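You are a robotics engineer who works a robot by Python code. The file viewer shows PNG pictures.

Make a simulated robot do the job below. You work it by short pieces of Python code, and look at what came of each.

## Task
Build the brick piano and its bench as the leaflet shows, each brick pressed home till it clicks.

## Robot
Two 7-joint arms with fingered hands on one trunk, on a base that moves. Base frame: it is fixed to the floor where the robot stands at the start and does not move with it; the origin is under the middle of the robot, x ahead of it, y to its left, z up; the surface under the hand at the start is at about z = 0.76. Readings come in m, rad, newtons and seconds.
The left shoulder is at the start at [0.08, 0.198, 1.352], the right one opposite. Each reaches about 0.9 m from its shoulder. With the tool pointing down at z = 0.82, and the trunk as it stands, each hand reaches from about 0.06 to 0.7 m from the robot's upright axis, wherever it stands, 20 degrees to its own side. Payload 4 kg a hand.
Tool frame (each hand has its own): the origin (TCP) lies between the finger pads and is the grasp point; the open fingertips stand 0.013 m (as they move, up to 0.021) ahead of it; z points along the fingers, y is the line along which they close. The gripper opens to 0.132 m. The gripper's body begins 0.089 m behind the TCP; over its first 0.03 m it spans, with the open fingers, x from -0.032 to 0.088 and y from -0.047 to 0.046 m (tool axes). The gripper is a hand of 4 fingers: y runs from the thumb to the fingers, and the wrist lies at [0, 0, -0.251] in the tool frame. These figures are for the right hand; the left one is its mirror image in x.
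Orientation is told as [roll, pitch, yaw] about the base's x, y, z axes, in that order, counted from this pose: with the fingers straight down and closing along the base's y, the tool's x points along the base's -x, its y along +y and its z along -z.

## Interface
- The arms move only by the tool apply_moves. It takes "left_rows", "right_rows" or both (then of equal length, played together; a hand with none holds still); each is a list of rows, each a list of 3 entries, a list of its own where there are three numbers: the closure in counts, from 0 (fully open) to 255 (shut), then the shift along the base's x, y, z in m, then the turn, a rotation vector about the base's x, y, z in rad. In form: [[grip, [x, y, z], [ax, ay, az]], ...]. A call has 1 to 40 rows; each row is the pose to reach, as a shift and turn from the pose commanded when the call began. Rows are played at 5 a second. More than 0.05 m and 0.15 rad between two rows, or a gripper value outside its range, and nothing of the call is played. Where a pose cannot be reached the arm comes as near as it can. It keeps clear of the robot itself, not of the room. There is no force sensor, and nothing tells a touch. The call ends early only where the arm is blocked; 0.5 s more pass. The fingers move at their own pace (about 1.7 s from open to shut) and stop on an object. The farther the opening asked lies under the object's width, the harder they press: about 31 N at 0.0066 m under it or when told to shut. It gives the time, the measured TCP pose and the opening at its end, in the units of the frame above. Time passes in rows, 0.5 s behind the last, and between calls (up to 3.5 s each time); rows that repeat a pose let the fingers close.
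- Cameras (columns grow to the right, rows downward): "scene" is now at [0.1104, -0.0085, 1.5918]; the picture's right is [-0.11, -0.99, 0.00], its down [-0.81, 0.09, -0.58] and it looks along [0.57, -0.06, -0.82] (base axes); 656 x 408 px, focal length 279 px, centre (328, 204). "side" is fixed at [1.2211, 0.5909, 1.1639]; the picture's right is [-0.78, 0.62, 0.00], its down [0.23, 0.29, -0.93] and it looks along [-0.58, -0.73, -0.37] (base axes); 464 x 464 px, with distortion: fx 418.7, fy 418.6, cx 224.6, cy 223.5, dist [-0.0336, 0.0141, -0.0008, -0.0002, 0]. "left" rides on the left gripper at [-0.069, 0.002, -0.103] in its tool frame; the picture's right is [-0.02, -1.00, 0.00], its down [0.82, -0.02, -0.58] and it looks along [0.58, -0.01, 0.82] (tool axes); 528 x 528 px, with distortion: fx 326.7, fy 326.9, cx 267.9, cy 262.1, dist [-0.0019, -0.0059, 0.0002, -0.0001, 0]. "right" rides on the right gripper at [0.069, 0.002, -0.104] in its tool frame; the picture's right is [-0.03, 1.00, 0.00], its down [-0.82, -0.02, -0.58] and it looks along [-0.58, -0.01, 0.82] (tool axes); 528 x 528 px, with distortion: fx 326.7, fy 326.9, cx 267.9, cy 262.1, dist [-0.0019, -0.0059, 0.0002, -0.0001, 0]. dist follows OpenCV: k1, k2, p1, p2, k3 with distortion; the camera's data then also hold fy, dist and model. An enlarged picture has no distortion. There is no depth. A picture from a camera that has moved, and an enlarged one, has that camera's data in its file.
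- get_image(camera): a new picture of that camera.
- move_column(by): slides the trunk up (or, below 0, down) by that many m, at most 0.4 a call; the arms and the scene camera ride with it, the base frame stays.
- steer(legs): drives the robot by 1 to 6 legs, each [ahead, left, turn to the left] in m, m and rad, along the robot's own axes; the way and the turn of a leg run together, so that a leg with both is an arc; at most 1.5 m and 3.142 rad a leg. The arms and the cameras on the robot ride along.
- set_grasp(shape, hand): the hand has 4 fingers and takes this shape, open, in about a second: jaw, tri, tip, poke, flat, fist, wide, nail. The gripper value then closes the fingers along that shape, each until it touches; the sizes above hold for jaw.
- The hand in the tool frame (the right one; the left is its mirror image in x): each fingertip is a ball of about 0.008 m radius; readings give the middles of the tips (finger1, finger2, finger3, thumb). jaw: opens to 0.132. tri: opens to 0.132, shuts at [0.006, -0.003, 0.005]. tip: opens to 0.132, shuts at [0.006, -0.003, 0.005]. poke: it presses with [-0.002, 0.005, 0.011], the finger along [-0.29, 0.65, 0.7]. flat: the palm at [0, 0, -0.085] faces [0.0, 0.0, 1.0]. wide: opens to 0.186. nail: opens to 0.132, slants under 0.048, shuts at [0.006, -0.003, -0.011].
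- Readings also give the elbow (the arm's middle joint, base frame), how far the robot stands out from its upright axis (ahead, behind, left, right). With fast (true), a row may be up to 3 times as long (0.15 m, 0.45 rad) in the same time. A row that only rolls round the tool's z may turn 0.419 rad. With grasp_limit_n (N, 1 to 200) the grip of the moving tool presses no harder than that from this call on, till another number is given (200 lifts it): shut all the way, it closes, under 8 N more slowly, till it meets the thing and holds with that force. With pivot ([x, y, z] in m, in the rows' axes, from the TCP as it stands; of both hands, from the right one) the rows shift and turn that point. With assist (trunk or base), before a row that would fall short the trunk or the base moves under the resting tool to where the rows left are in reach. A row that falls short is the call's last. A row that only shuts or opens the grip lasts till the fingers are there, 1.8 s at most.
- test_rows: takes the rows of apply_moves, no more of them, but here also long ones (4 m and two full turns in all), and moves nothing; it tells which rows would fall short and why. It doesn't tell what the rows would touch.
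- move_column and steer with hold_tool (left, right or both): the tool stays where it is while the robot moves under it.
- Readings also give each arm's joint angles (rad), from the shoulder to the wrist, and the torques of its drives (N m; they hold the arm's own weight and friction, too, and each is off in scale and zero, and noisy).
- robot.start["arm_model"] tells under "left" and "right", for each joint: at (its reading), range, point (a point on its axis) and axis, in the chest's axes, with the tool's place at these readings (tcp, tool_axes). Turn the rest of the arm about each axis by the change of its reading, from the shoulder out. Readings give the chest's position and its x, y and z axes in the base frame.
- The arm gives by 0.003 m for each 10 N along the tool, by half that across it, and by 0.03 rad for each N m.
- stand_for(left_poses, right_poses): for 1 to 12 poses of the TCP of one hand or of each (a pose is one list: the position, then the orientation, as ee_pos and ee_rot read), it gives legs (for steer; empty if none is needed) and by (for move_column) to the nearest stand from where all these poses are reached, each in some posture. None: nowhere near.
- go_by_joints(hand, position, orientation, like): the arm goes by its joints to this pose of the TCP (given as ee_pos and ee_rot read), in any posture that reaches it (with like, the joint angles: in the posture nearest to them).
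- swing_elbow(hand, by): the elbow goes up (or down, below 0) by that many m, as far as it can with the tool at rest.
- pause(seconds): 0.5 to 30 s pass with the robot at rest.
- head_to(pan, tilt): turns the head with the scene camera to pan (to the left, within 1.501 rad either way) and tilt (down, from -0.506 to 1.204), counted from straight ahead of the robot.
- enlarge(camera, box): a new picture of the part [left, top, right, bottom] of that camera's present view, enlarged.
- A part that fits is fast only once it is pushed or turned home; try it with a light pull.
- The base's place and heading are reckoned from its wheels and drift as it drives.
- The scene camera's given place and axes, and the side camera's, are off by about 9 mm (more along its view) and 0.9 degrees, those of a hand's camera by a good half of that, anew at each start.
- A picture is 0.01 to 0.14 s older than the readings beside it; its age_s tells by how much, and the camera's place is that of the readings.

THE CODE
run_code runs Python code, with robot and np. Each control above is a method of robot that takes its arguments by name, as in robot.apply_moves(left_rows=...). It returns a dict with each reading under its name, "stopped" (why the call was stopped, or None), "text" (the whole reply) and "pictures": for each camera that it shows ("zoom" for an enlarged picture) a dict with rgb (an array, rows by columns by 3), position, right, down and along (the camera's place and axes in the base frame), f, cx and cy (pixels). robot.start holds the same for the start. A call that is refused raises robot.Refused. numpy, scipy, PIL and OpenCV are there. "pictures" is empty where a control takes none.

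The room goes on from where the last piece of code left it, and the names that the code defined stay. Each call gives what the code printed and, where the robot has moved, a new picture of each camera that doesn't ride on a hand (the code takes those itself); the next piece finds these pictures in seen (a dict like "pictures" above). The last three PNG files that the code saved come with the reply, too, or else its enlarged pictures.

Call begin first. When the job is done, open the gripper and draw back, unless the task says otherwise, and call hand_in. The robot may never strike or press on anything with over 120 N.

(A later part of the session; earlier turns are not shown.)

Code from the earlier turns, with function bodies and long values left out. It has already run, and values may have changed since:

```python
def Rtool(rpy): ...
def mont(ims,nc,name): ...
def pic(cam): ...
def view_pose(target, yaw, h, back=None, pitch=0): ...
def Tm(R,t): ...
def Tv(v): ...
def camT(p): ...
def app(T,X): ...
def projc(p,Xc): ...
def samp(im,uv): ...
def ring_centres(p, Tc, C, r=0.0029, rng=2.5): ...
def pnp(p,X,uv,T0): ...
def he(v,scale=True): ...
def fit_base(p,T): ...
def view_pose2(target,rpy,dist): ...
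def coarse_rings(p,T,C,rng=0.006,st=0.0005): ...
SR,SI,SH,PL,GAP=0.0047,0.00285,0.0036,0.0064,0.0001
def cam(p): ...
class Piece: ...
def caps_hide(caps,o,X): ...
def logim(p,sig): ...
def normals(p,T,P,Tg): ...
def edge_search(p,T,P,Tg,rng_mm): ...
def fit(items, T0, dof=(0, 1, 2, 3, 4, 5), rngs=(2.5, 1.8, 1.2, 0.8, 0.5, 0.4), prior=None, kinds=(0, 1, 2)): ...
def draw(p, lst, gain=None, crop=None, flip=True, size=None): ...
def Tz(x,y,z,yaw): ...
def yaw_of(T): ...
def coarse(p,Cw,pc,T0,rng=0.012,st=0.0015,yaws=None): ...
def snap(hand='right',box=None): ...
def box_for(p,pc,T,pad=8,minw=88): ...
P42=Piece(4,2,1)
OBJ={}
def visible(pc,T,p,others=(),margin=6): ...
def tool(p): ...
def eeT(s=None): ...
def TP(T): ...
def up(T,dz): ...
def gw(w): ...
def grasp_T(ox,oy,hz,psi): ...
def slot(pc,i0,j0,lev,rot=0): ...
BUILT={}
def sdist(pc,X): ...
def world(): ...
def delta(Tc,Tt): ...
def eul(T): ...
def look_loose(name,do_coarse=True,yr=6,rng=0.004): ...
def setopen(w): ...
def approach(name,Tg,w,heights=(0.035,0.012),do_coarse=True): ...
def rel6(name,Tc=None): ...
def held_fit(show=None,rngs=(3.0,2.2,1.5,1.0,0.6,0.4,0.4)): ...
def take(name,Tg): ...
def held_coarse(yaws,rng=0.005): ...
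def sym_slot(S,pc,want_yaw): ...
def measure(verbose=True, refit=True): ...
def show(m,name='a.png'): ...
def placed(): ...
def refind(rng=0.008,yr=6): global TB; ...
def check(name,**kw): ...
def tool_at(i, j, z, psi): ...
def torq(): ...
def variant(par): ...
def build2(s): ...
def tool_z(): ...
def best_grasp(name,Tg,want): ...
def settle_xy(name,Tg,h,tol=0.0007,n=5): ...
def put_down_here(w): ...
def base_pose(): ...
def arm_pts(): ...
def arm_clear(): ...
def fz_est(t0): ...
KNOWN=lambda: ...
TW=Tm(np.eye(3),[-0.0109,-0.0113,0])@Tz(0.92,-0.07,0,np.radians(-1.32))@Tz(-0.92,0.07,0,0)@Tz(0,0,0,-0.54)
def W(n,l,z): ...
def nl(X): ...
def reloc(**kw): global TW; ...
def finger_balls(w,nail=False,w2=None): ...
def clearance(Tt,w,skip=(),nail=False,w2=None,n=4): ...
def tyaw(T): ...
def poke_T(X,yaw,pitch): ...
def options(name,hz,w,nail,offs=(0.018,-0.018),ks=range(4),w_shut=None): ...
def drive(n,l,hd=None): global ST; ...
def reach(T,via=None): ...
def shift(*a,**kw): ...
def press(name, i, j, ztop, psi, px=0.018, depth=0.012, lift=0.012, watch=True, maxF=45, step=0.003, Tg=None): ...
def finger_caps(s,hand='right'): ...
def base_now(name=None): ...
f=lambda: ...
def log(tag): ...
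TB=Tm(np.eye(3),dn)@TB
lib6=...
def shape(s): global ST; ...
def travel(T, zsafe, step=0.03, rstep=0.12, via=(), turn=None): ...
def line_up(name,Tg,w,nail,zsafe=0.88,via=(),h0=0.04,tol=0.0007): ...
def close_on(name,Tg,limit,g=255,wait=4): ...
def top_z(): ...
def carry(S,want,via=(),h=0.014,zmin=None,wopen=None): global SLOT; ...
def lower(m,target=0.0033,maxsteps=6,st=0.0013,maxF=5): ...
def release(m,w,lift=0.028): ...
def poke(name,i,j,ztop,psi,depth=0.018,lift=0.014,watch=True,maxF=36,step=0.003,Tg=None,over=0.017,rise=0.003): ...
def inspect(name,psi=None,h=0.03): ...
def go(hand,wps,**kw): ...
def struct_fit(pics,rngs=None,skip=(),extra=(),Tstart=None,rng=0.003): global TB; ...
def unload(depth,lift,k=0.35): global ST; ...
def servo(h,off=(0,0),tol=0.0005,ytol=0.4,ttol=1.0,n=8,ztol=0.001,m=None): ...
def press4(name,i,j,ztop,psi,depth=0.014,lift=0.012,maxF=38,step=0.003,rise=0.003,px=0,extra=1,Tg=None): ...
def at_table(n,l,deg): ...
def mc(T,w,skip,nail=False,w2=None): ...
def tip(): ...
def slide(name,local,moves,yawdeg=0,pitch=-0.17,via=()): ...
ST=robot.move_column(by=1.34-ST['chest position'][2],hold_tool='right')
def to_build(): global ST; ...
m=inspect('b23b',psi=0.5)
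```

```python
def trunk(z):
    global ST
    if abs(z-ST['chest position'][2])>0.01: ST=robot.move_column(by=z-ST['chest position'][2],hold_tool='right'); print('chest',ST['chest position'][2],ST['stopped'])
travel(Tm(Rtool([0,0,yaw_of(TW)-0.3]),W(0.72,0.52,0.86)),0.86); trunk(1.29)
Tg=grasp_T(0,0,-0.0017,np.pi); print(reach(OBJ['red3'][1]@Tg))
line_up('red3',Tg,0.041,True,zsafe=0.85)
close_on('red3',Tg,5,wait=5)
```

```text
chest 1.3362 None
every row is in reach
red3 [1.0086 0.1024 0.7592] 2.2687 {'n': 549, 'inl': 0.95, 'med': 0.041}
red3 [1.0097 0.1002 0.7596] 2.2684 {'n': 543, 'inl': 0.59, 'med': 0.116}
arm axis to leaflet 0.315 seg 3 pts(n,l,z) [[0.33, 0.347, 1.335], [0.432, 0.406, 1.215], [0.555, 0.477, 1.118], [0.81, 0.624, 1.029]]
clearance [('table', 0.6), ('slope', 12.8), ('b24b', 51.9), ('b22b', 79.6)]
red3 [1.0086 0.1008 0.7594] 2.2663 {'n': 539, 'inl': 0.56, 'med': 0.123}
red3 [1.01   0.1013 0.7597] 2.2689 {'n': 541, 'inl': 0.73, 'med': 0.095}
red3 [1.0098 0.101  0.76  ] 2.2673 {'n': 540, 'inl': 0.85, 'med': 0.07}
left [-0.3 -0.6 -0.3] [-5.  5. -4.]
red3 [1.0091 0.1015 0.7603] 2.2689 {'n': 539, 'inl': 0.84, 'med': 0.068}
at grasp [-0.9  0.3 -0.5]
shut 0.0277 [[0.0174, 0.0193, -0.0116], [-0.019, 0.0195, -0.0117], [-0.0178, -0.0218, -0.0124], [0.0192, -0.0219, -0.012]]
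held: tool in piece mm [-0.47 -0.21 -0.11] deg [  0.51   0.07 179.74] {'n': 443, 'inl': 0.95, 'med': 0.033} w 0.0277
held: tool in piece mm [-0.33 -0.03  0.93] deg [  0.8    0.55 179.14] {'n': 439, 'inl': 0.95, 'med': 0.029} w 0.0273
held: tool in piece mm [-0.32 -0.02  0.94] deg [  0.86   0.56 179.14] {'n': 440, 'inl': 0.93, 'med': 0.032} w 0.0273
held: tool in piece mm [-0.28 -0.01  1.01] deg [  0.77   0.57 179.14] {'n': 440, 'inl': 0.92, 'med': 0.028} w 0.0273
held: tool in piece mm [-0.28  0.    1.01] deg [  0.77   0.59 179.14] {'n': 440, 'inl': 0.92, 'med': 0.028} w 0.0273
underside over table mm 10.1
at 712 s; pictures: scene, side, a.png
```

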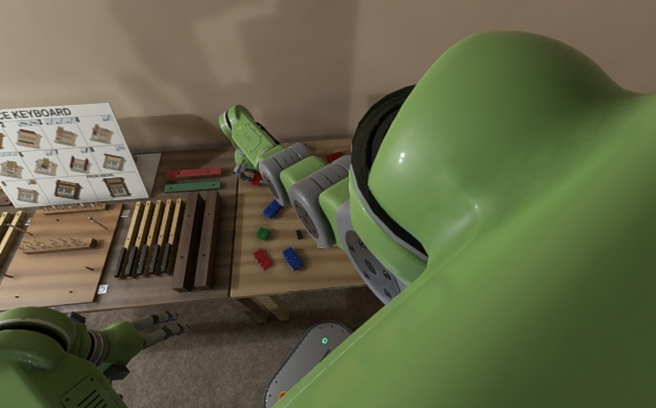

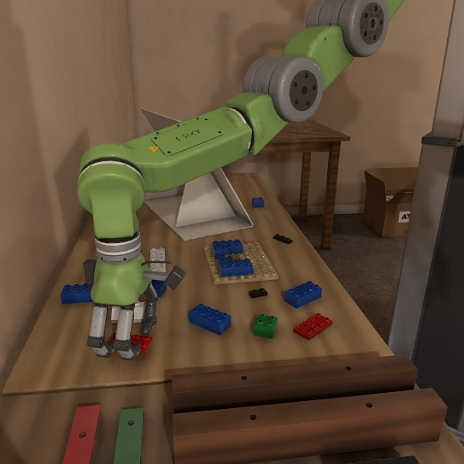

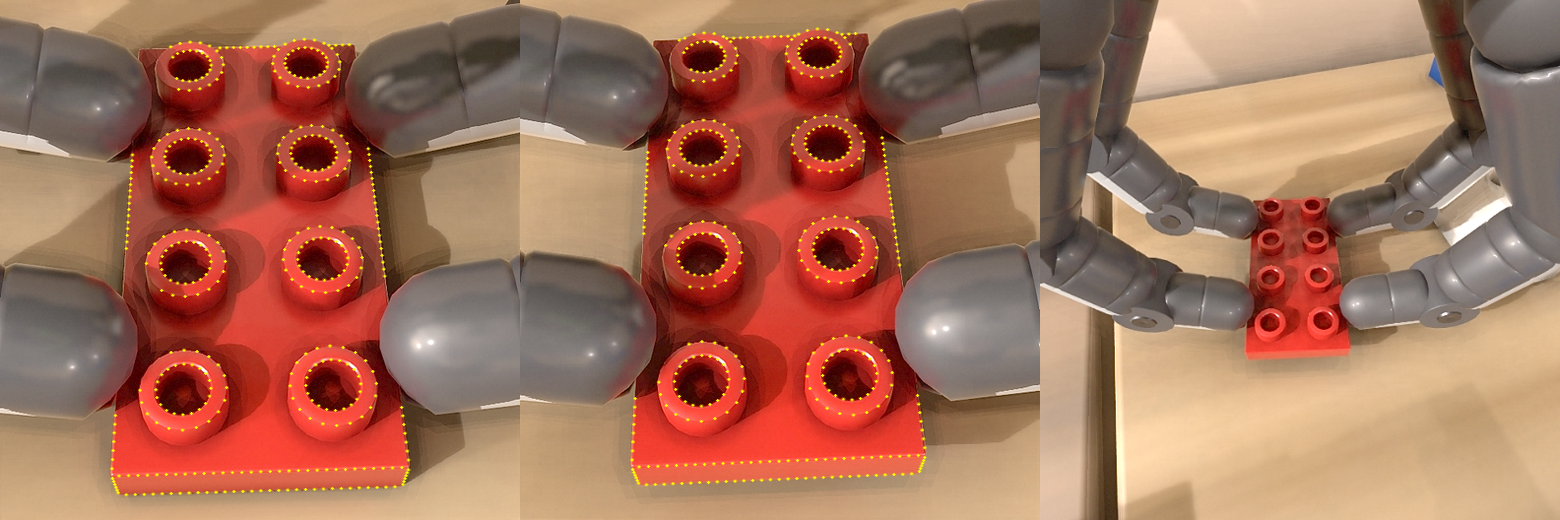

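```python
shift([0,0,0.035],step=0.008)
travel(Tm(Rtool([0,0,yaw_of(TW)]),W(0.70,0.47,0.825)),0,step=0.02); trunk(1.41)
m=carry(slot(P42,1,3,3,1),0,wopen=0.038,h=0.012)
m=servo(0.0058,tol=0.0005,m=m)
m=lower(m,maxF=10,target=0.0035); show(m)
```

```text
chest 1.4051 None
place yaw 1.8
held: tool in piece mm [-0.52 -0.11  1.33] deg [  0.08  -0.12 179.12] {'n': 441, 'inl': 0.9, 'med': 0.023} w 0.0273
refind [ 0.6971 -0.008   0.7592] -2.0914
off i,j,z mm [ 0.92 -0.13 28.04] deg [-0.78  0.81 -0.44] fit 0.89 0.91 base [ 0.6973 -0.0083  0.7595] -2.0907 tcp-in-piece [-0.5 -0.1  1.3]
clearance held [('b23a', 2.7), ('b22a', 4.7), ('orange', 20.1), ('base', 21.3)] open [('b23a', 2.0), ('b22a', 9.6), ('b23b', 18.1), ('orange', 18.5)]
off i,j,z mm [-0.06 -0.16 13.79] deg [-0.38 -0.23  0.4 ] fit 0.87 0.9 base [ 0.6975 -0.0081  0.7602] -2.0916 tcp-in-piece [-0.5 -0.1  1.3]
off i,j,z mm [-0.95  0.21  5.81] deg [-0.32 -0.33 -0.19] fit 0.86 0.88 base [ 0.6966 -0.0063  0.7597] -2.0914 tcp-in-piece [-0.5 -0.1  1.3]
off i,j,z mm [-0.37  0.64  6.33] deg [-0.14 -1.3  -0.18] fit 0.86 0.88 base [ 0.6967 -0.0077  0.759 ] -2.0912 tcp-in-piece [-0.5  0.1  1.3]
off i,j,z mm [0.22 0.18 5.48] deg [-0.03 -0.05 -0.21] fit 0.87 0.9 base [ 0.6978 -0.0079  0.7586] -2.0906 tcp-in-piece [-0.5  0.1  1.2]
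off i,j,z mm [-0.15  1.57  4.72] deg [-0.04  0.08 -0.23] fit 0.87 0.88 base [ 0.6963 -0.0077  0.7602] -2.0893 tcp-in-piece [-0.5  0.   1.2]
   cmd 1.3 F [-1.2  0.1  1.8]
off i,j,z mm [0.04 0.11 3.37] deg [-0.13  0.38 -0.02] fit 0.87 0.89 base [ 0.6964 -0.0087  0.759 ] -2.0936 tcp-in-piece [-0.6 -0.1  1.1]
   cmd 2.6 F [-2.5  0.9  5.3]
at 728 s; pictures: scene, side, a.png
```

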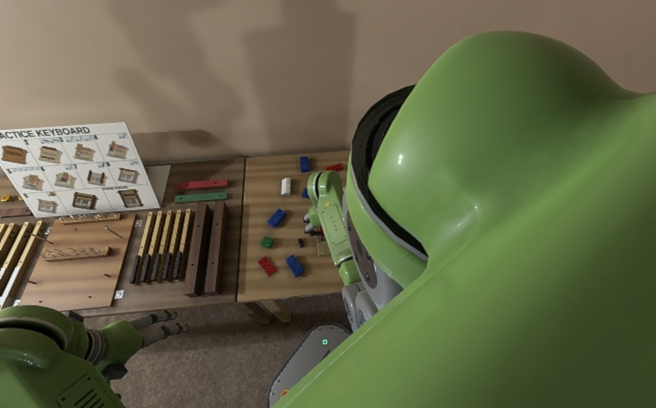

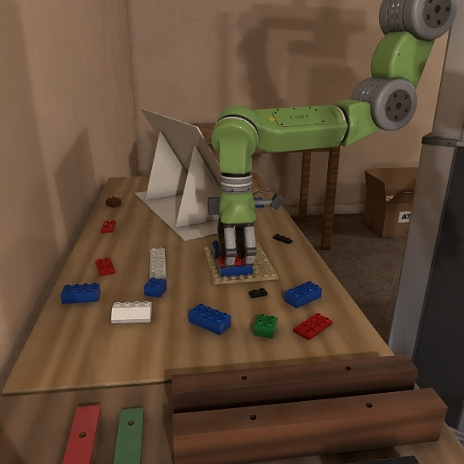

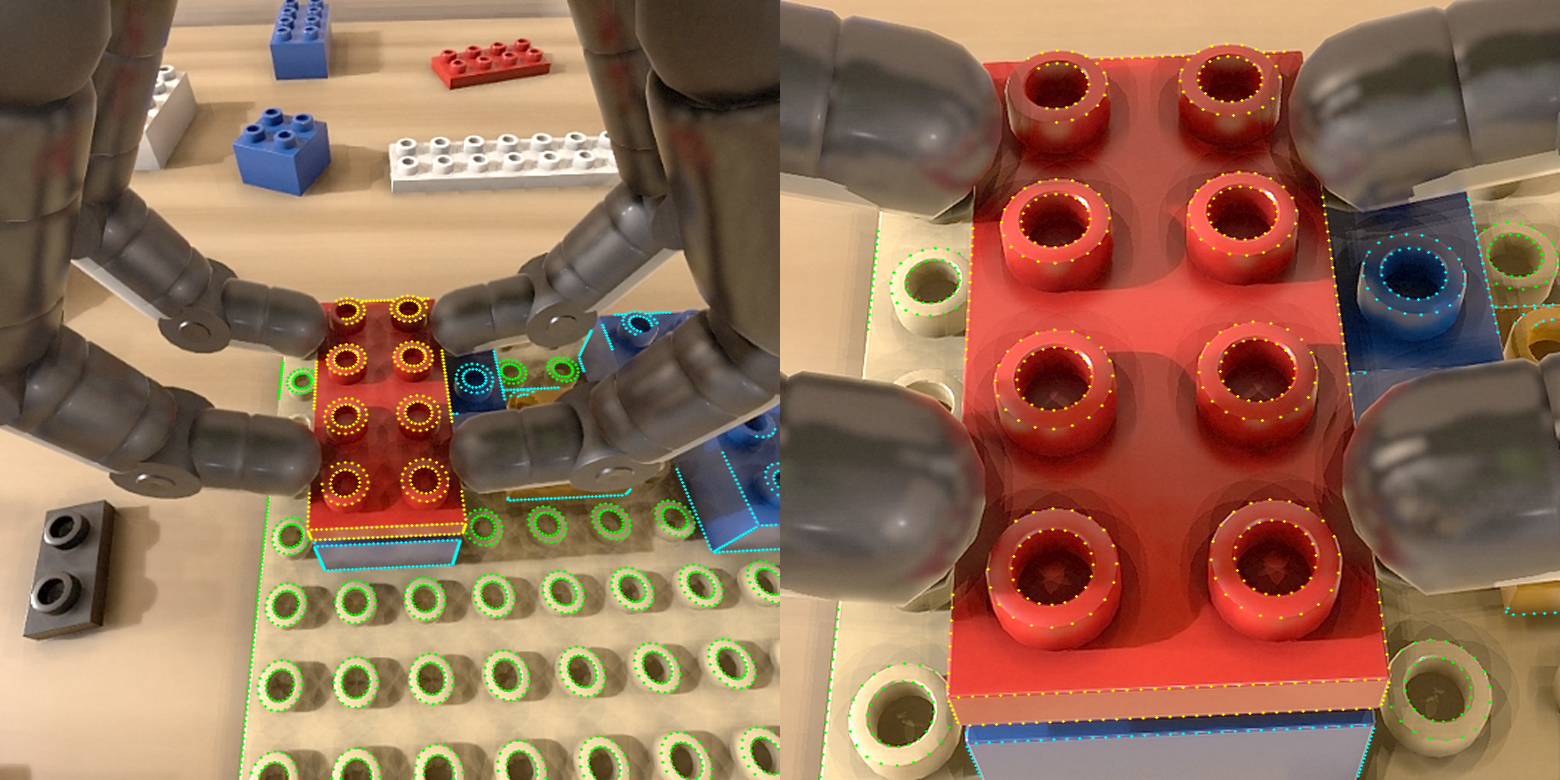

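```python
m=release(m,0.038)
assert m['e'][2]<0.0038 and np.hypot(*m['e'][:2])<0.001
press4('red3',1.5,4.5,PL*5,0,depth=0.024,maxF=48,Tg=Tz(0,0,0.002,0))
m=inspect('red3',psi=-0.6)
```

```text
refind [ 0.6974 -0.0067  0.7592] -2.1023
red3 off i,j,z mm [0.08 0.06 3.37] deg [-0.04  0.51 -0.05] fit 0.89 0.91 base [ 0.6973 -0.0068  0.7606] -2.0973
   on-grid fit: z 3.47 deg [-0.89 -0.13  0.  ] corner gaps [3.64 3.15 3.78 3.3 ] 0.9
press clearance [('b22a', 6.7), ('b23a', 6.7), ('base', 25.9), ('orange', 35.0)]
press at 1.5 4.5 left [-0.3  0.1 -8.6] 0.89
   depth 0 F [-0.8  1.1  6.5] tcp over top 21.9
   on-grid fit: z 3.31 deg [-0.85  0.12 -0.  ] corner gaps [3.61 3.15 3.48 3.02] 0.86
   depth 3 F [-1.1  1.9 14.4] tcp over top 21.4
   on-grid fit: z 3.1 deg [-0.5   0.12  0.  ] corner gaps [3.3  3.02 3.17 2.89] 0.84
   depth 6 F [-1.9  1.9 20.8] tcp over top 19.9
   on-grid fit: z 2.64 deg [-0.95  0.52  0.  ] corner gaps [3.19 2.67 2.61 2.09] 0.85
   depth 9 F [-3.5  2.2 24. ] tcp over top 18.0
   on-grid fit: z 0.73 deg [-1.03  0.23  0.01] corner gaps [1.14 0.58 0.89 0.32] 0.87
   depth 12 F [-5.6  0.8 28. ] tcp over top 17.7
   on-grid fit: z 0.4 deg [ 0.1   0.26 -0.  ] corner gaps [0.51 0.57 0.22 0.28] 0.83
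   depth 15 F [-5.1  3.4 35.2] tcp over top 18.2
   on-grid fit: z 0.16 deg [ 0.01 -0.04 -0.  ] corner gaps [0.13 0.14 0.18 0.18] 0.85
   depth 18 F [-6.8  3.7 41.5] tcp over top 18.0
   on-grid fit: z 0.1 deg [-0.01  0.02 -0.  ] corner gaps [0.11 0.11 0.08 0.08] 0.85
refind [ 0.6968 -0.0088  0.7592] -2.0986
baseplate n,l [0.606 0.361] 2.2
red3 off i,j,z mm [ 0.05  0.17 -0.01] deg [ 0.27 -0.16 -0.04] fit 0.83 0.92 base [ 0.6976 -0.0087  0.7598] -2.0969
   on-grid fit: z 0.23 deg [ 0.22  0.1  -0.  ] corner gaps [0.23 0.35 0.11 0.24] 0.89
at 755 s; pictures: scene, side, a.png
```

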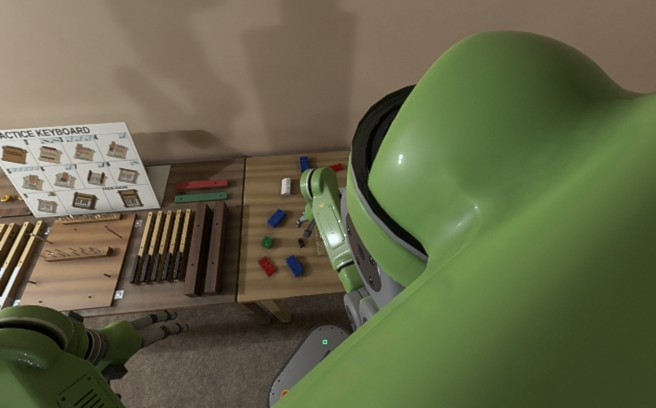

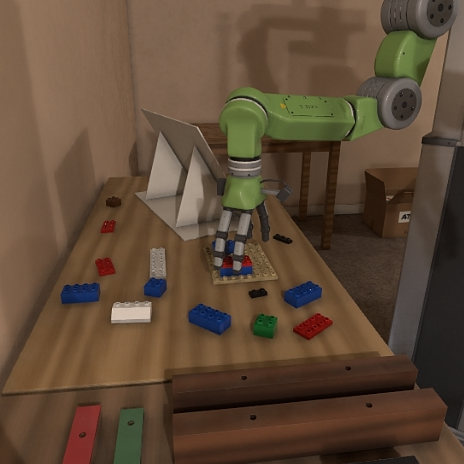

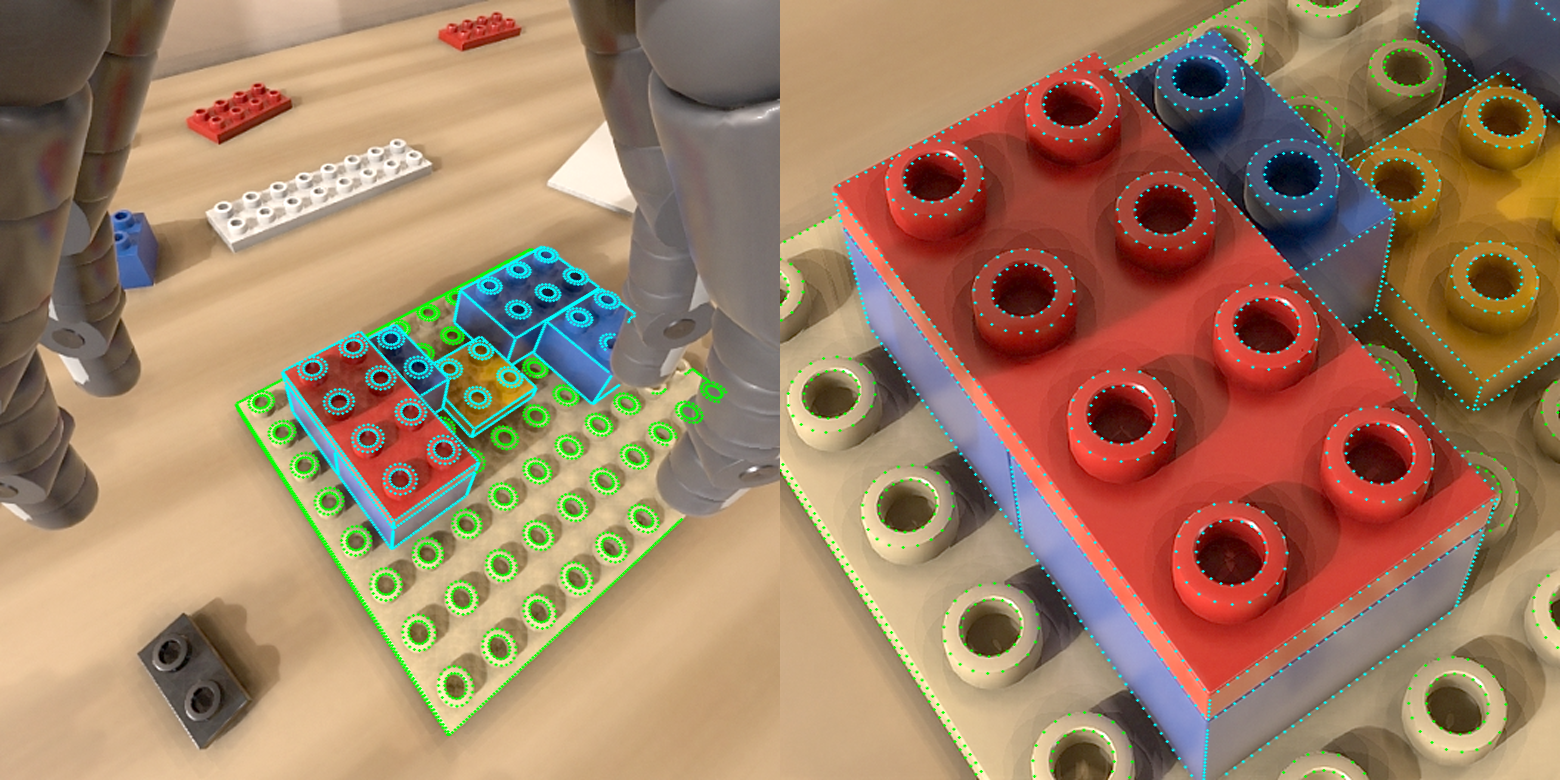

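```python
src=lib6[lib6.index('def line_up('):lib6.index('def close_on')].replace("    shape('nail' if nail else 'jaw'); setopen(w)\n","    shape('nail' if nail else 'jaw')\n    if G['right']!=gw(w): setopen(w)\n"); exec(src)
Tg=grasp_T(0,0,-0.0017,np.pi); print(tyaw(OBJ['red2'][1]@Tg))
travel(Tm(Rtool([0,0,yaw_of(TW)-1.28]),W(0.78,0.36,0.86)),0.86); shape('nail'); setopen(0.041); trunk(1.30)
print(reach(OBJ['red2'][1]@Tg))
line_up('red2',Tg,0.041,True,zsafe=0.83)
close_on('red2',Tg,5,wait=5)
```

```text
-73.4
chest 1.328 None
every row is in reach
red2 [ 0.9228 -0.169   0.7593] 1.2972 {'n': 552, 'inl': 0.9, 'med': 0.045}
red2 [ 0.9247 -0.1682  0.7594] 1.2993 {'n': 543, 'inl': 0.92, 'med': 0.048}
arm axis to leaflet 0.15 seg 3 pts(n,l,z) [[0.33, 0.345, 1.327], [0.446, 0.346, 1.205], [0.585, 0.347, 1.104], [0.883, 0.349, 1.028]]
clearance [('table', 0.4), ('wall', 7.7), ('white', 34.3), ('b24a', 55.7)]
red2 [ 0.924  -0.1686  0.7596] 1.2976 {'n': 539, 'inl': 0.93, 'med': 0.042}
left [ 0.1 -0.4  0.1] [-1.  2.  1.]
red2 [ 0.9235 -0.1684  0.7598] 1.2964 {'n': 538, 'inl': 0.91, 'med': 0.055}
at grasp [-0.9 -0.3 -0.3]
shut 0.0282 [[0.0183, 0.0214, -0.0116], [-0.0175, 0.0205, -0.011], [-0.0183, -0.022, -0.0106], [0.0192, -0.0221, -0.0124]]
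held: tool in piece mm [ 0.8   0.24 -1.07] deg [  0.08   0.26 179.83] {'n': 458, 'inl': 0.95, 'med': 0.03} w 0.0282
held: tool in piece mm [0.63 0.13 0.6 ] deg [  0.06   0.25 179.24] {'n': 441, 'inl': 0.96, 'med': 0.027} w 0.0276
held: tool in piece mm [0.59 0.13 0.62] deg [  0.09   0.23 179.23] {'n': 441, 'inl': 0.96, 'med': 0.027} w 0.0274
held: tool in piece mm [0.61 0.12 0.66] deg [  0.24   0.24 179.25] {'n': 441, 'inl': 0.95, 'med': 0.029} w 0.0274
held: tool in piece mm [0.69 0.02 0.98] deg [ -0.16   0.6  178.89] {'n': 442, 'inl': 0.95, 'med': 0.026} w 0.0274
underside over table mm 9.4
at 782 s; pictures: scene, side, a.png
```

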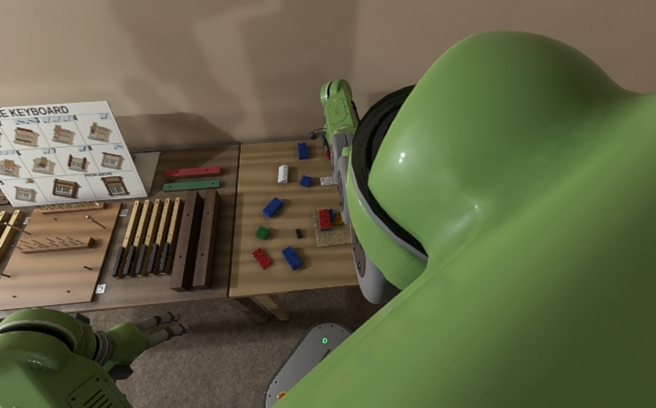

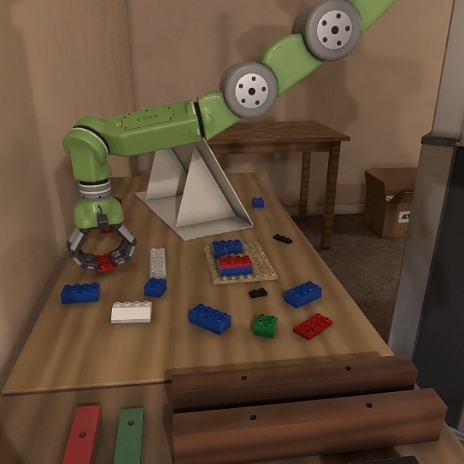

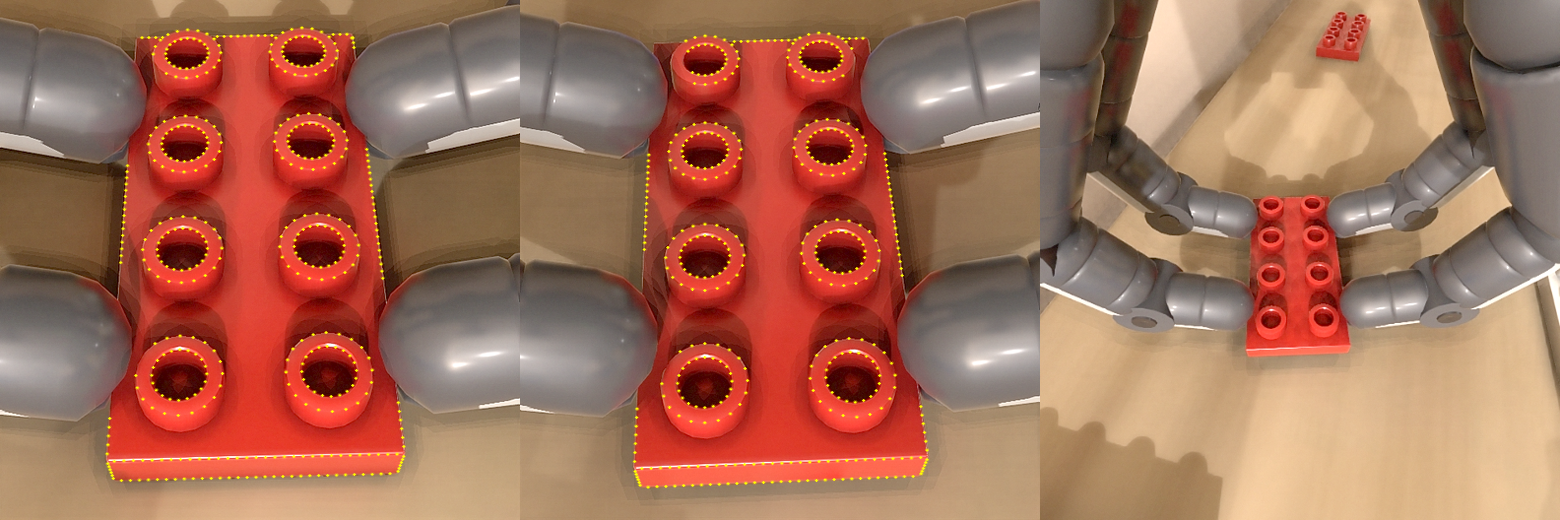

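```python
shift([0,0,0.03],step=0.008); shift(TW[:3,:3]@[-0.06,0.0,0.02],step=0.012)
travel(Tm(Rtool([0,0,yaw_of(TW)]),W(0.72,0.36,0.83)),0,step=0.02); trunk(1.41)
m=carry(slot(P42,7,3,3,1),0,wopen=0.038,h=0.012)
m=servo(0.0058,tol=0.0005,m=m)
m=lower(m,maxF=10,target=0.0035)
assert m['e'][2]<0.0037
m=release(m,0.038)
```

```text
chest 1.4038 None
place yaw 1.2
held: tool in piece mm [0.7  0.11 1.13] deg [  0.35   0.27 179.01] {'n': 439, 'inl': 0.9, 'med': 0.023} w 0.0273
refind [ 0.6966 -0.0087  0.7592] -2.0969
off i,j,z mm [ 1.94 -1.04 31.81] deg [ 0.02 -0.23 -0.  ] fit 0.89 0.89 base [ 0.6967 -0.0083  0.7595] -2.0964 tcp-in-piece [0.7 0.1 1.1]
clearance held [('b23b', 3.4), ('b22c', 4.7), ('orange', 20.1), ('base', 21.1)] open [('b23b', 1.9), ('b22c', 9.7), ('orange', 18.5), ('b23a', 18.5)]
off i,j,z mm [-0.4  -0.12 11.77] deg [-0.21  1.35  0.01] fit 0.87 0.9 base [ 0.6972 -0.008   0.7609] -2.0955 tcp-in-piece [0.7 0.  1.3]
off i,j,z mm [-0.98  0.13  6.09] deg [0.26 0.15 0.04] fit 0.87 0.9 base [ 0.696  -0.0088  0.759 ] -2.0966 tcp-in-piece [0.7 0.1 1.3]
off i,j,z mm [-0.23  0.79  6.15] deg [0.44 0.01 0.08] fit 0.86 0.9 base [ 0.6969 -0.0084  0.759 ] -2.098 tcp-in-piece [0.7 0.1 1.3]
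off i,j,z mm [0.29 0.25 6.42] deg [ 0.64 -0.06  0.08] fit 0.85 0.9 base [ 0.6978 -0.0085  0.7599] -2.0982 tcp-in-piece [0.7 0.1 1.2]
off i,j,z mm [-0.06  0.1   4.74] deg [ 0.61 -0.05  0.08] fit 0.87 0.89 base [ 0.6974 -0.0088  0.7594] -2.0981 tcp-in-piece [0.7 0.1 1.2]
   cmd 1.3 F [ 0.5 -0.8 -1.5]
off i,j,z mm [ 0.42 -0.35  3.91] deg [0.54 0.05 0.04] fit 0.87 0.9 base [ 0.6975 -0.0091  0.7601] -2.0971 tcp-in-piece [0.7 0.1 1.2]
   cmd 2.6 F [-1.  -0.1  1.4]
off i,j,z mm [-0.04  0.09  3.35] deg [0.39 0.23 0.16] fit 0.86 0.89 base [ 0.6964 -0.0084  0.7596] -2.1004 tcp-in-piece [ 0.7 -0.   0.9]
   cmd 3.9 F [-2.8  1.6  6. ]
refind [ 0.6974 -0.0084  0.7592] -2.0961
red2 off i,j,z mm [-0.05  0.03  3.44] deg [0.24 0.27 0.15] fit 0.87 0.92 base [ 0.6971 -0.0081  0.7599] -2.0981
   on-grid fit: z 3.49 deg [-0.01  0.17  0.  ] corner gaps [3.59 3.58 3.39 3.39] 0.92
at 804 s; pictures: scene, side, a.png
```

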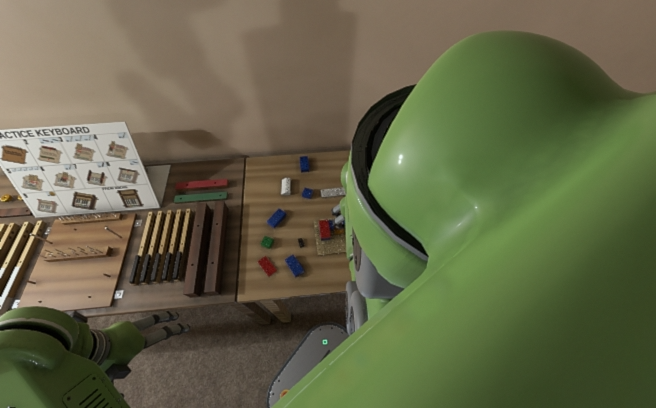

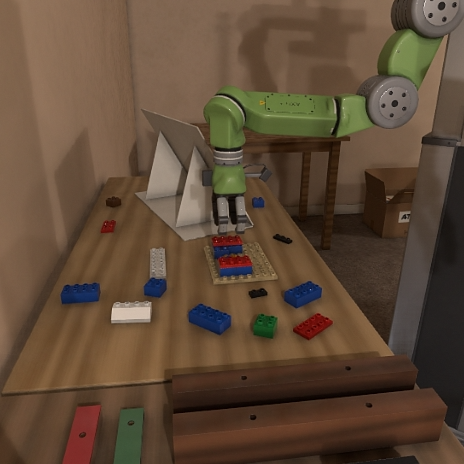

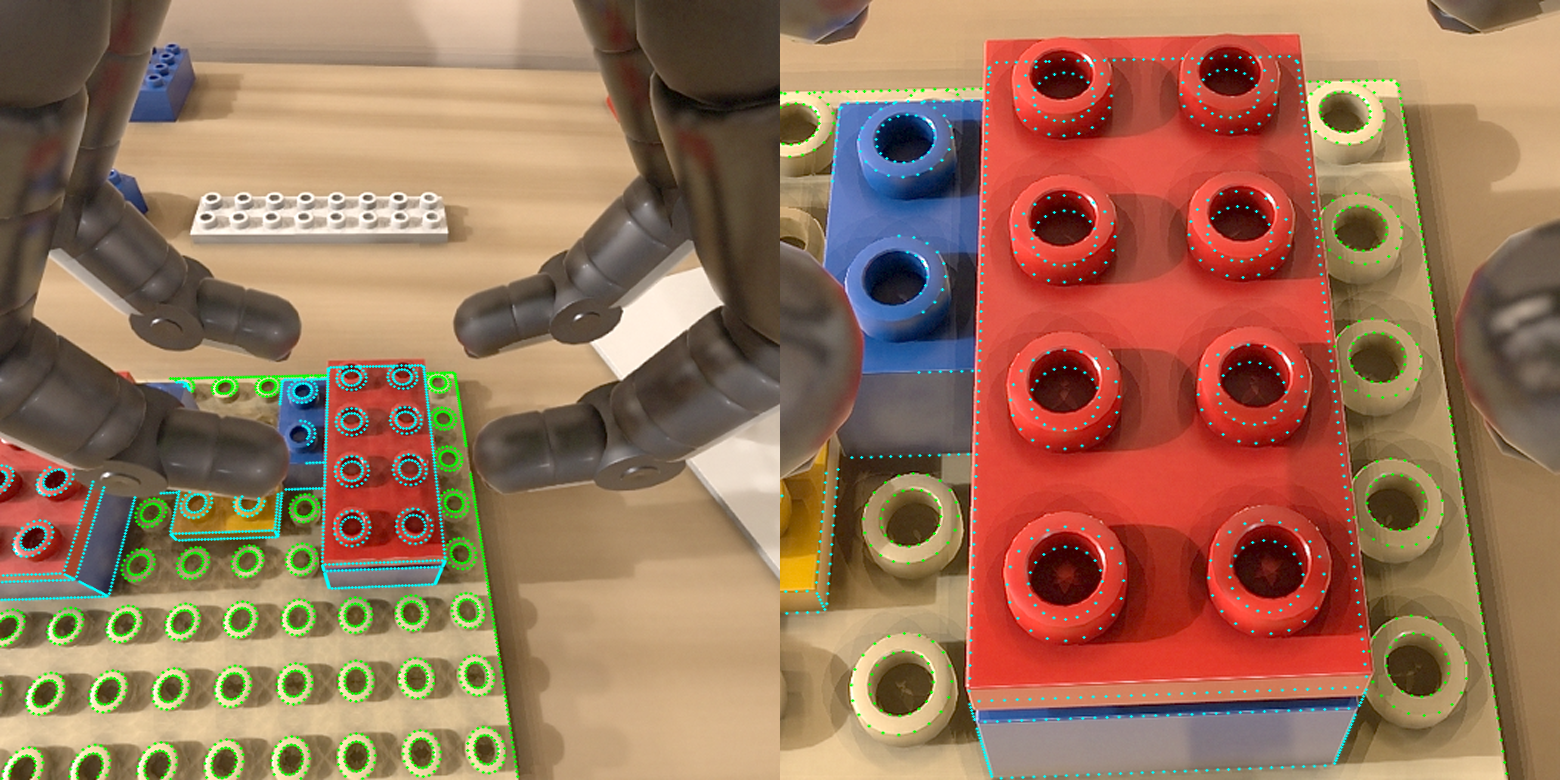

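```python
press4('red2',7.5,4.5,PL*5,0,depth=0.024,maxF=48,Tg=Tz(0,0,0.002,0))
m=inspect('red2',psi=0.6)
assert m['gaps'].max()<0.0006
slide('red4',(0,0),[(-0.008,0.014,0)],yawdeg=35,pitch=0)
options('red4',-0.0019,0.041,True,offs=(0,),ks=(0,2))
```

```text
press clearance [('b22c', 6.7), ('b23b', 6.7), ('base', 25.9), ('orange', 35.0)]
press at 7.5 4.5 left [-0.1  0.1 -6.4] 0.88
   depth 0 F [-0.7  1.7  3.1] tcp over top 22.5
   on-grid fit: z 3.4 deg [-0.12 -0.13  0.  ] corner gaps [3.36 3.29 3.5  3.44] 0.83
   depth 3 F [-1.8  0.7  7.4] tcp over top 22.1
   on-grid fit: z 3.32 deg [ 0.13 -0.    0.  ] corner gaps [3.28 3.36 3.28 3.36] 0.85
   depth 6 F [-5.7  3.9 18.3] tcp over top 21.2
   on-grid fit: z 3.0 deg [0.02 0.01 0.  ] corner gaps [3.   3.02 2.99 3.  ] 0.83
   depth 9 F [-5.1  3.5 20.2] tcp over top 21.0
   on-grid fit: z 2.88 deg [-0.04 -0.03  0.  ] corner gaps [2.87 2.85 2.9  2.88] 0.84
   depth 12 F [-7.4  6.7 26.4] tcp over top 18.9
   on-grid fit: z 0.17 deg [ 0.04 -0.23 -0.  ] corner gaps [0.04 0.06 0.29 0.31] 0.88
   depth 15 F [-6.5  5.1 30.2] tcp over top 18.8
   on-grid fit: z 0.15 deg [ 0.11 -0.24 -0.  ] corner gaps [-0.02  0.04  0.25  0.31] 0.89
refind [ 0.6967 -0.0098  0.7592] -2.1016
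baseplate n,l [0.607 0.36 ] 2.1
red2 off i,j,z mm [-0.08  0.11  0.08] deg [0.2  0.15 0.08] fit 0.84 0.93 base [ 0.6986 -0.0075  0.7614] -2.0954
   on-grid fit: z 0.26 deg [-0.02  0.14  0.  ] corner gaps [0.34 0.33 0.18 0.18] 0.95
arm axis to leaflet 0.361 seg 3 pts(n,l,z) [[0.328, 0.346, 1.404], [0.299, 0.306, 1.244], [0.336, 0.356, 1.084], [0.518, 0.603, 1.073]]
[('b24c', 28.3), ('green', 33.5), ('red4', 46.7), ('table', 46.7)]
red4 [0.7539 0.2399 0.7593] 0.0452 {'n': 554, 'inl': 0.91, 'med': 0.07}
red4 [0.7548 0.2407 0.7594] 0.0451 {'n': 301, 'inl': 0.92, 'med': 0.063}
arm axis to leaflet 0.356 seg 3 pts(n,l,z) [[0.328, 0.346, 1.404], [0.302, 0.312, 1.242], [0.336, 0.356, 1.079], [0.519, 0.598, 1.033]]
arm axis to leaflet 0.361 seg 3 pts(n,l,z) [[0.328, 0.345, 1.404], [0.306, 0.314, 1.241], [0.339, 0.362, 1.079], [0.51, 0.613, 1.034]]
red4 [0.7527 0.2526 0.7592] 0.053 {'n': 554, 'inl': 0.88, 'med': 0.049}
now at [0.513 0.612] 35.5
0 0 35.5 [('table', 0.0), ('b24c', 3.8), ('green', 14.5), ('k2', 63.2)] 
2 0 -144.5 [('table', 0.0), ('b24c', 3.8), ('green', 14.5), ('k2', 63.2)]
at 842 s; pictures: scene, side, a.png, r.png
```

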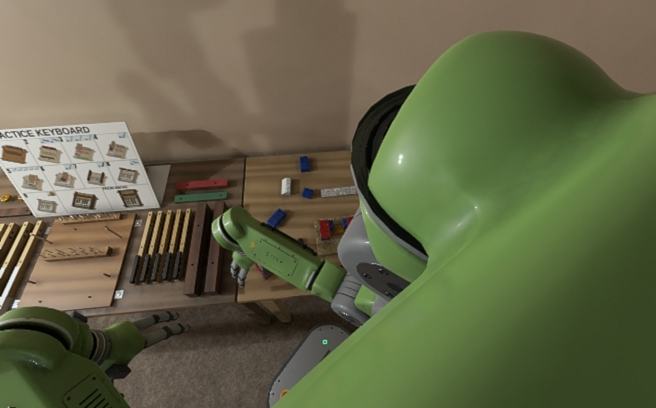

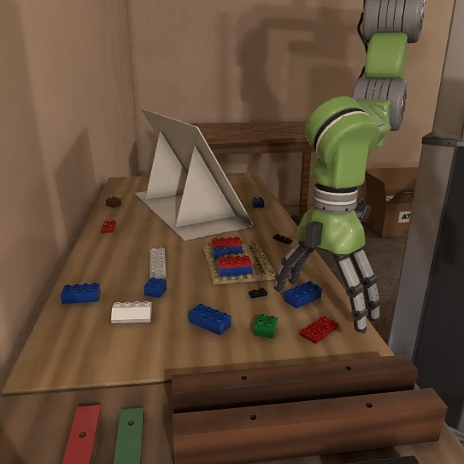

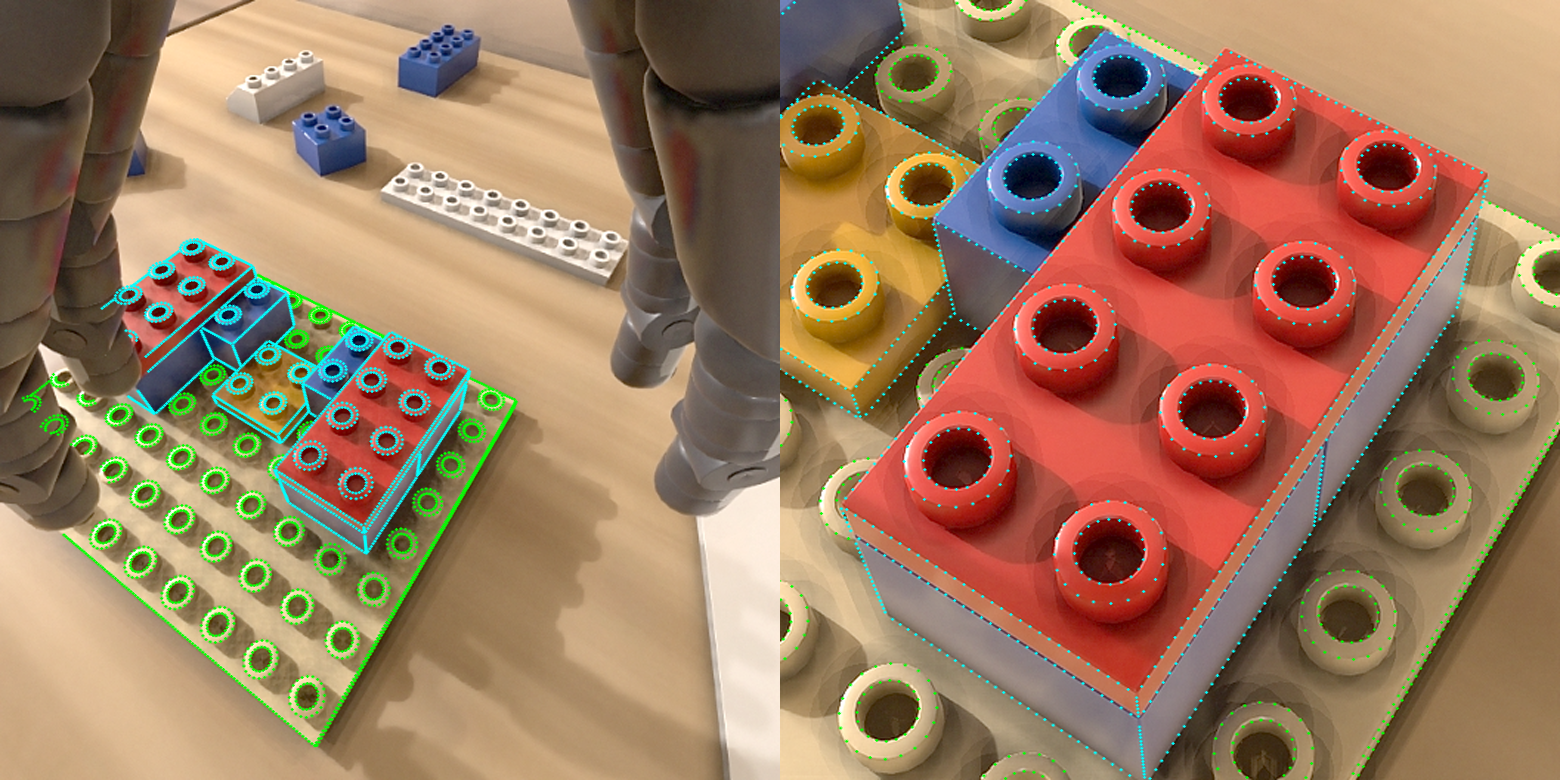

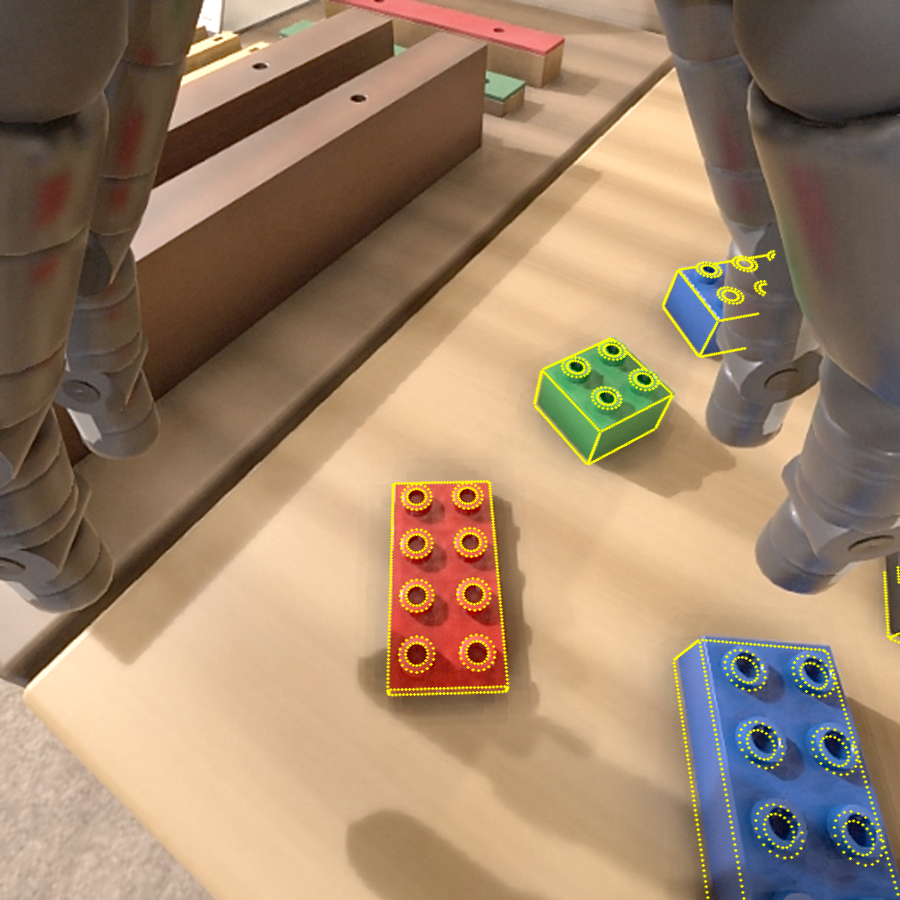

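```python
look_loose('b24c'); look_loose('green'); options('red4',-0.0019,0.039,True,offs=(0,),ks=(0,))
Tg=grasp_T(0,0,-0.0017,0)
line_up('red4',Tg,0.039,True,zsafe=0.83)
close_on('red4',Tg,5,wait=5)
```

```text
b24c [0.7    0.1726 0.7591] 3.0832 {'n': 446, 'inl': 0.89, 'med': 0.048}
green [0.8197 0.1978 0.7591] 0.5543 {'n': 391, 'inl': 0.93, 'med': 0.06}
0 0 35.5 [('table', 0.0), ('b24c', 5.2), ('green', 15.6), ('k2', 64.0)] 
red4 [0.7532 0.2523 0.7594] 0.0526 {'n': 549, 'inl': 0.91, 'med': 0.065}
red4 [0.7522 0.2529 0.7594] 0.0533 {'n': 543, 'inl': 0.88, 'med': 0.045}
arm axis to leaflet 0.359 seg 3 pts(n,l,z) [[0.328, 0.346, 1.404], [0.306, 0.315, 1.241], [0.339, 0.361, 1.078], [0.512, 0.61, 1.028]]
clearance [('table', 0.4), ('b24c', 5.5), ('green', 16.1), ('k2', 64.5)]
red4 [0.7524 0.2535 0.7591] 0.0527 {'n': 540, 'inl': 0.68, 'med': 0.101}
red4 [0.7511 0.2532 0.7593] 0.053 {'n': 540, 'inl': 0.91, 'med': 0.055}
red4 [0.7511 0.2531 0.7594] 0.0532 {'n': 540, 'inl': 0.89, 'med': 0.041}
left [-0.3 -0.6 -0.9] [ 0. -0.  5.]
red4 [0.7523 0.2522 0.7593] 0.0544 {'n': 538, 'inl': 0.91, 'med': 0.046}
at grasp [-0.4 -0.4  0.2]
shut 0.0281 [[0.018, 0.0201, -0.0125], [-0.0179, 0.0207, -0.0108], [-0.0182, -0.0211, -0.0121], [0.0183, -0.0228, -0.0113]]
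held: tool in piece mm [ 0.21  0.03 -0.88] deg [-0.1  -0.03 -1.18] {'n': 454, 'inl': 0.88, 'med': 0.029} w 0.0281
held: tool in piece mm [0.13 0.12 0.12] deg [ 0.06  0.22 -1.29] {'n': 458, 'inl': 0.93, 'med': 0.03} w 0.0277
held: tool in piece mm [0.13 0.13 0.33] deg [-0.62  0.11 -1.3 ] {'n': 457, 'inl': 0.91, 'med': 0.032} w 0.0271
held: tool in piece mm [0.12 0.14 0.36] deg [-0.64  0.14 -1.27] {'n': 456, 'inl': 0.92, 'med': 0.022} w 0.0271
held: tool in piece mm [ 0.12 -0.01  0.39] deg [-0.24  0.04 -1.29] {'n': 456, 'inl': 0.92, 'med': 0.022} w 0.0271
underside over table mm 9.4
at 862 s; pictures: scene, side, a.png
```

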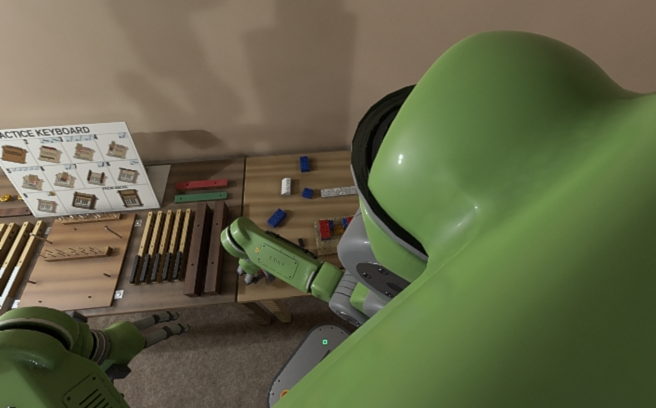

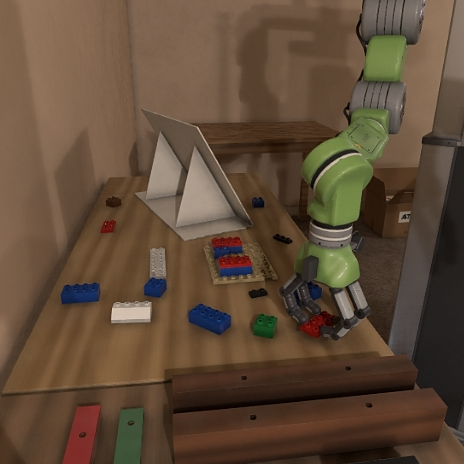

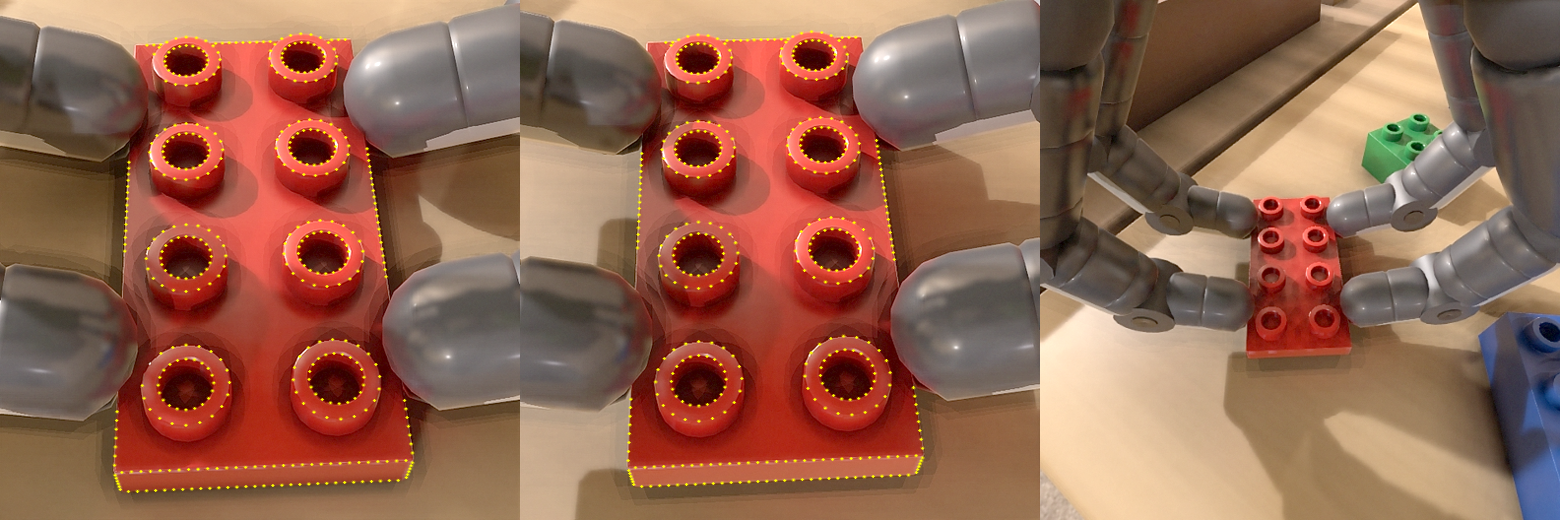

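```python
m=carry(slot(P42,3,5,3),-90,wopen=0.038,h=0.014)
m=servo(0.0078,tol=0.0004,ytol=0.3,ttol=0.7,m=m,ztol=0.0007); show(m)
```

```text
place yaw -88.9
held: tool in piece mm [-0.87 -0.28  1.21] deg [-0.42 -0.27 -1.68] {'n': 442, 'inl': 0.93, 'med': 0.027} w 0.0269
refind [ 0.6956 -0.0095  0.7592] -2.0954
off i,j,z mm [-0.59 -0.96 30.8 ] deg [0.38 0.24 0.55] fit 0.82 0.93 base [ 0.6959 -0.0093  0.7605] -2.0982 tcp-in-piece [-0.9 -0.3  1.2]
clearance held [('b23b', 4.6), ('b23a', 5.4), ('red3', 8.3), ('red2', 10.1)] open [('red3', 8.2), ('b23b', 10.1), ('b23a', 10.4), ('red2', 11.1)]
off i,j,z mm [-0.86  0.29 14.56] deg [-0.26  0.34  0.03] fit 0.84 0.94 base [ 0.6959 -0.0077  0.7592] -2.098 tcp-in-piece [-0.9 -0.3  1.2]
off i,j,z mm [-0.08 -0.33  7.57] deg [-0.2   0.34  0.  ] fit 0.86 0.94 base [ 0.6974 -0.0085  0.76  ] -2.0962 tcp-in-piece [-0.9 -0.3  1.2]
at 872 s; pictures: scene, side, a.png
```

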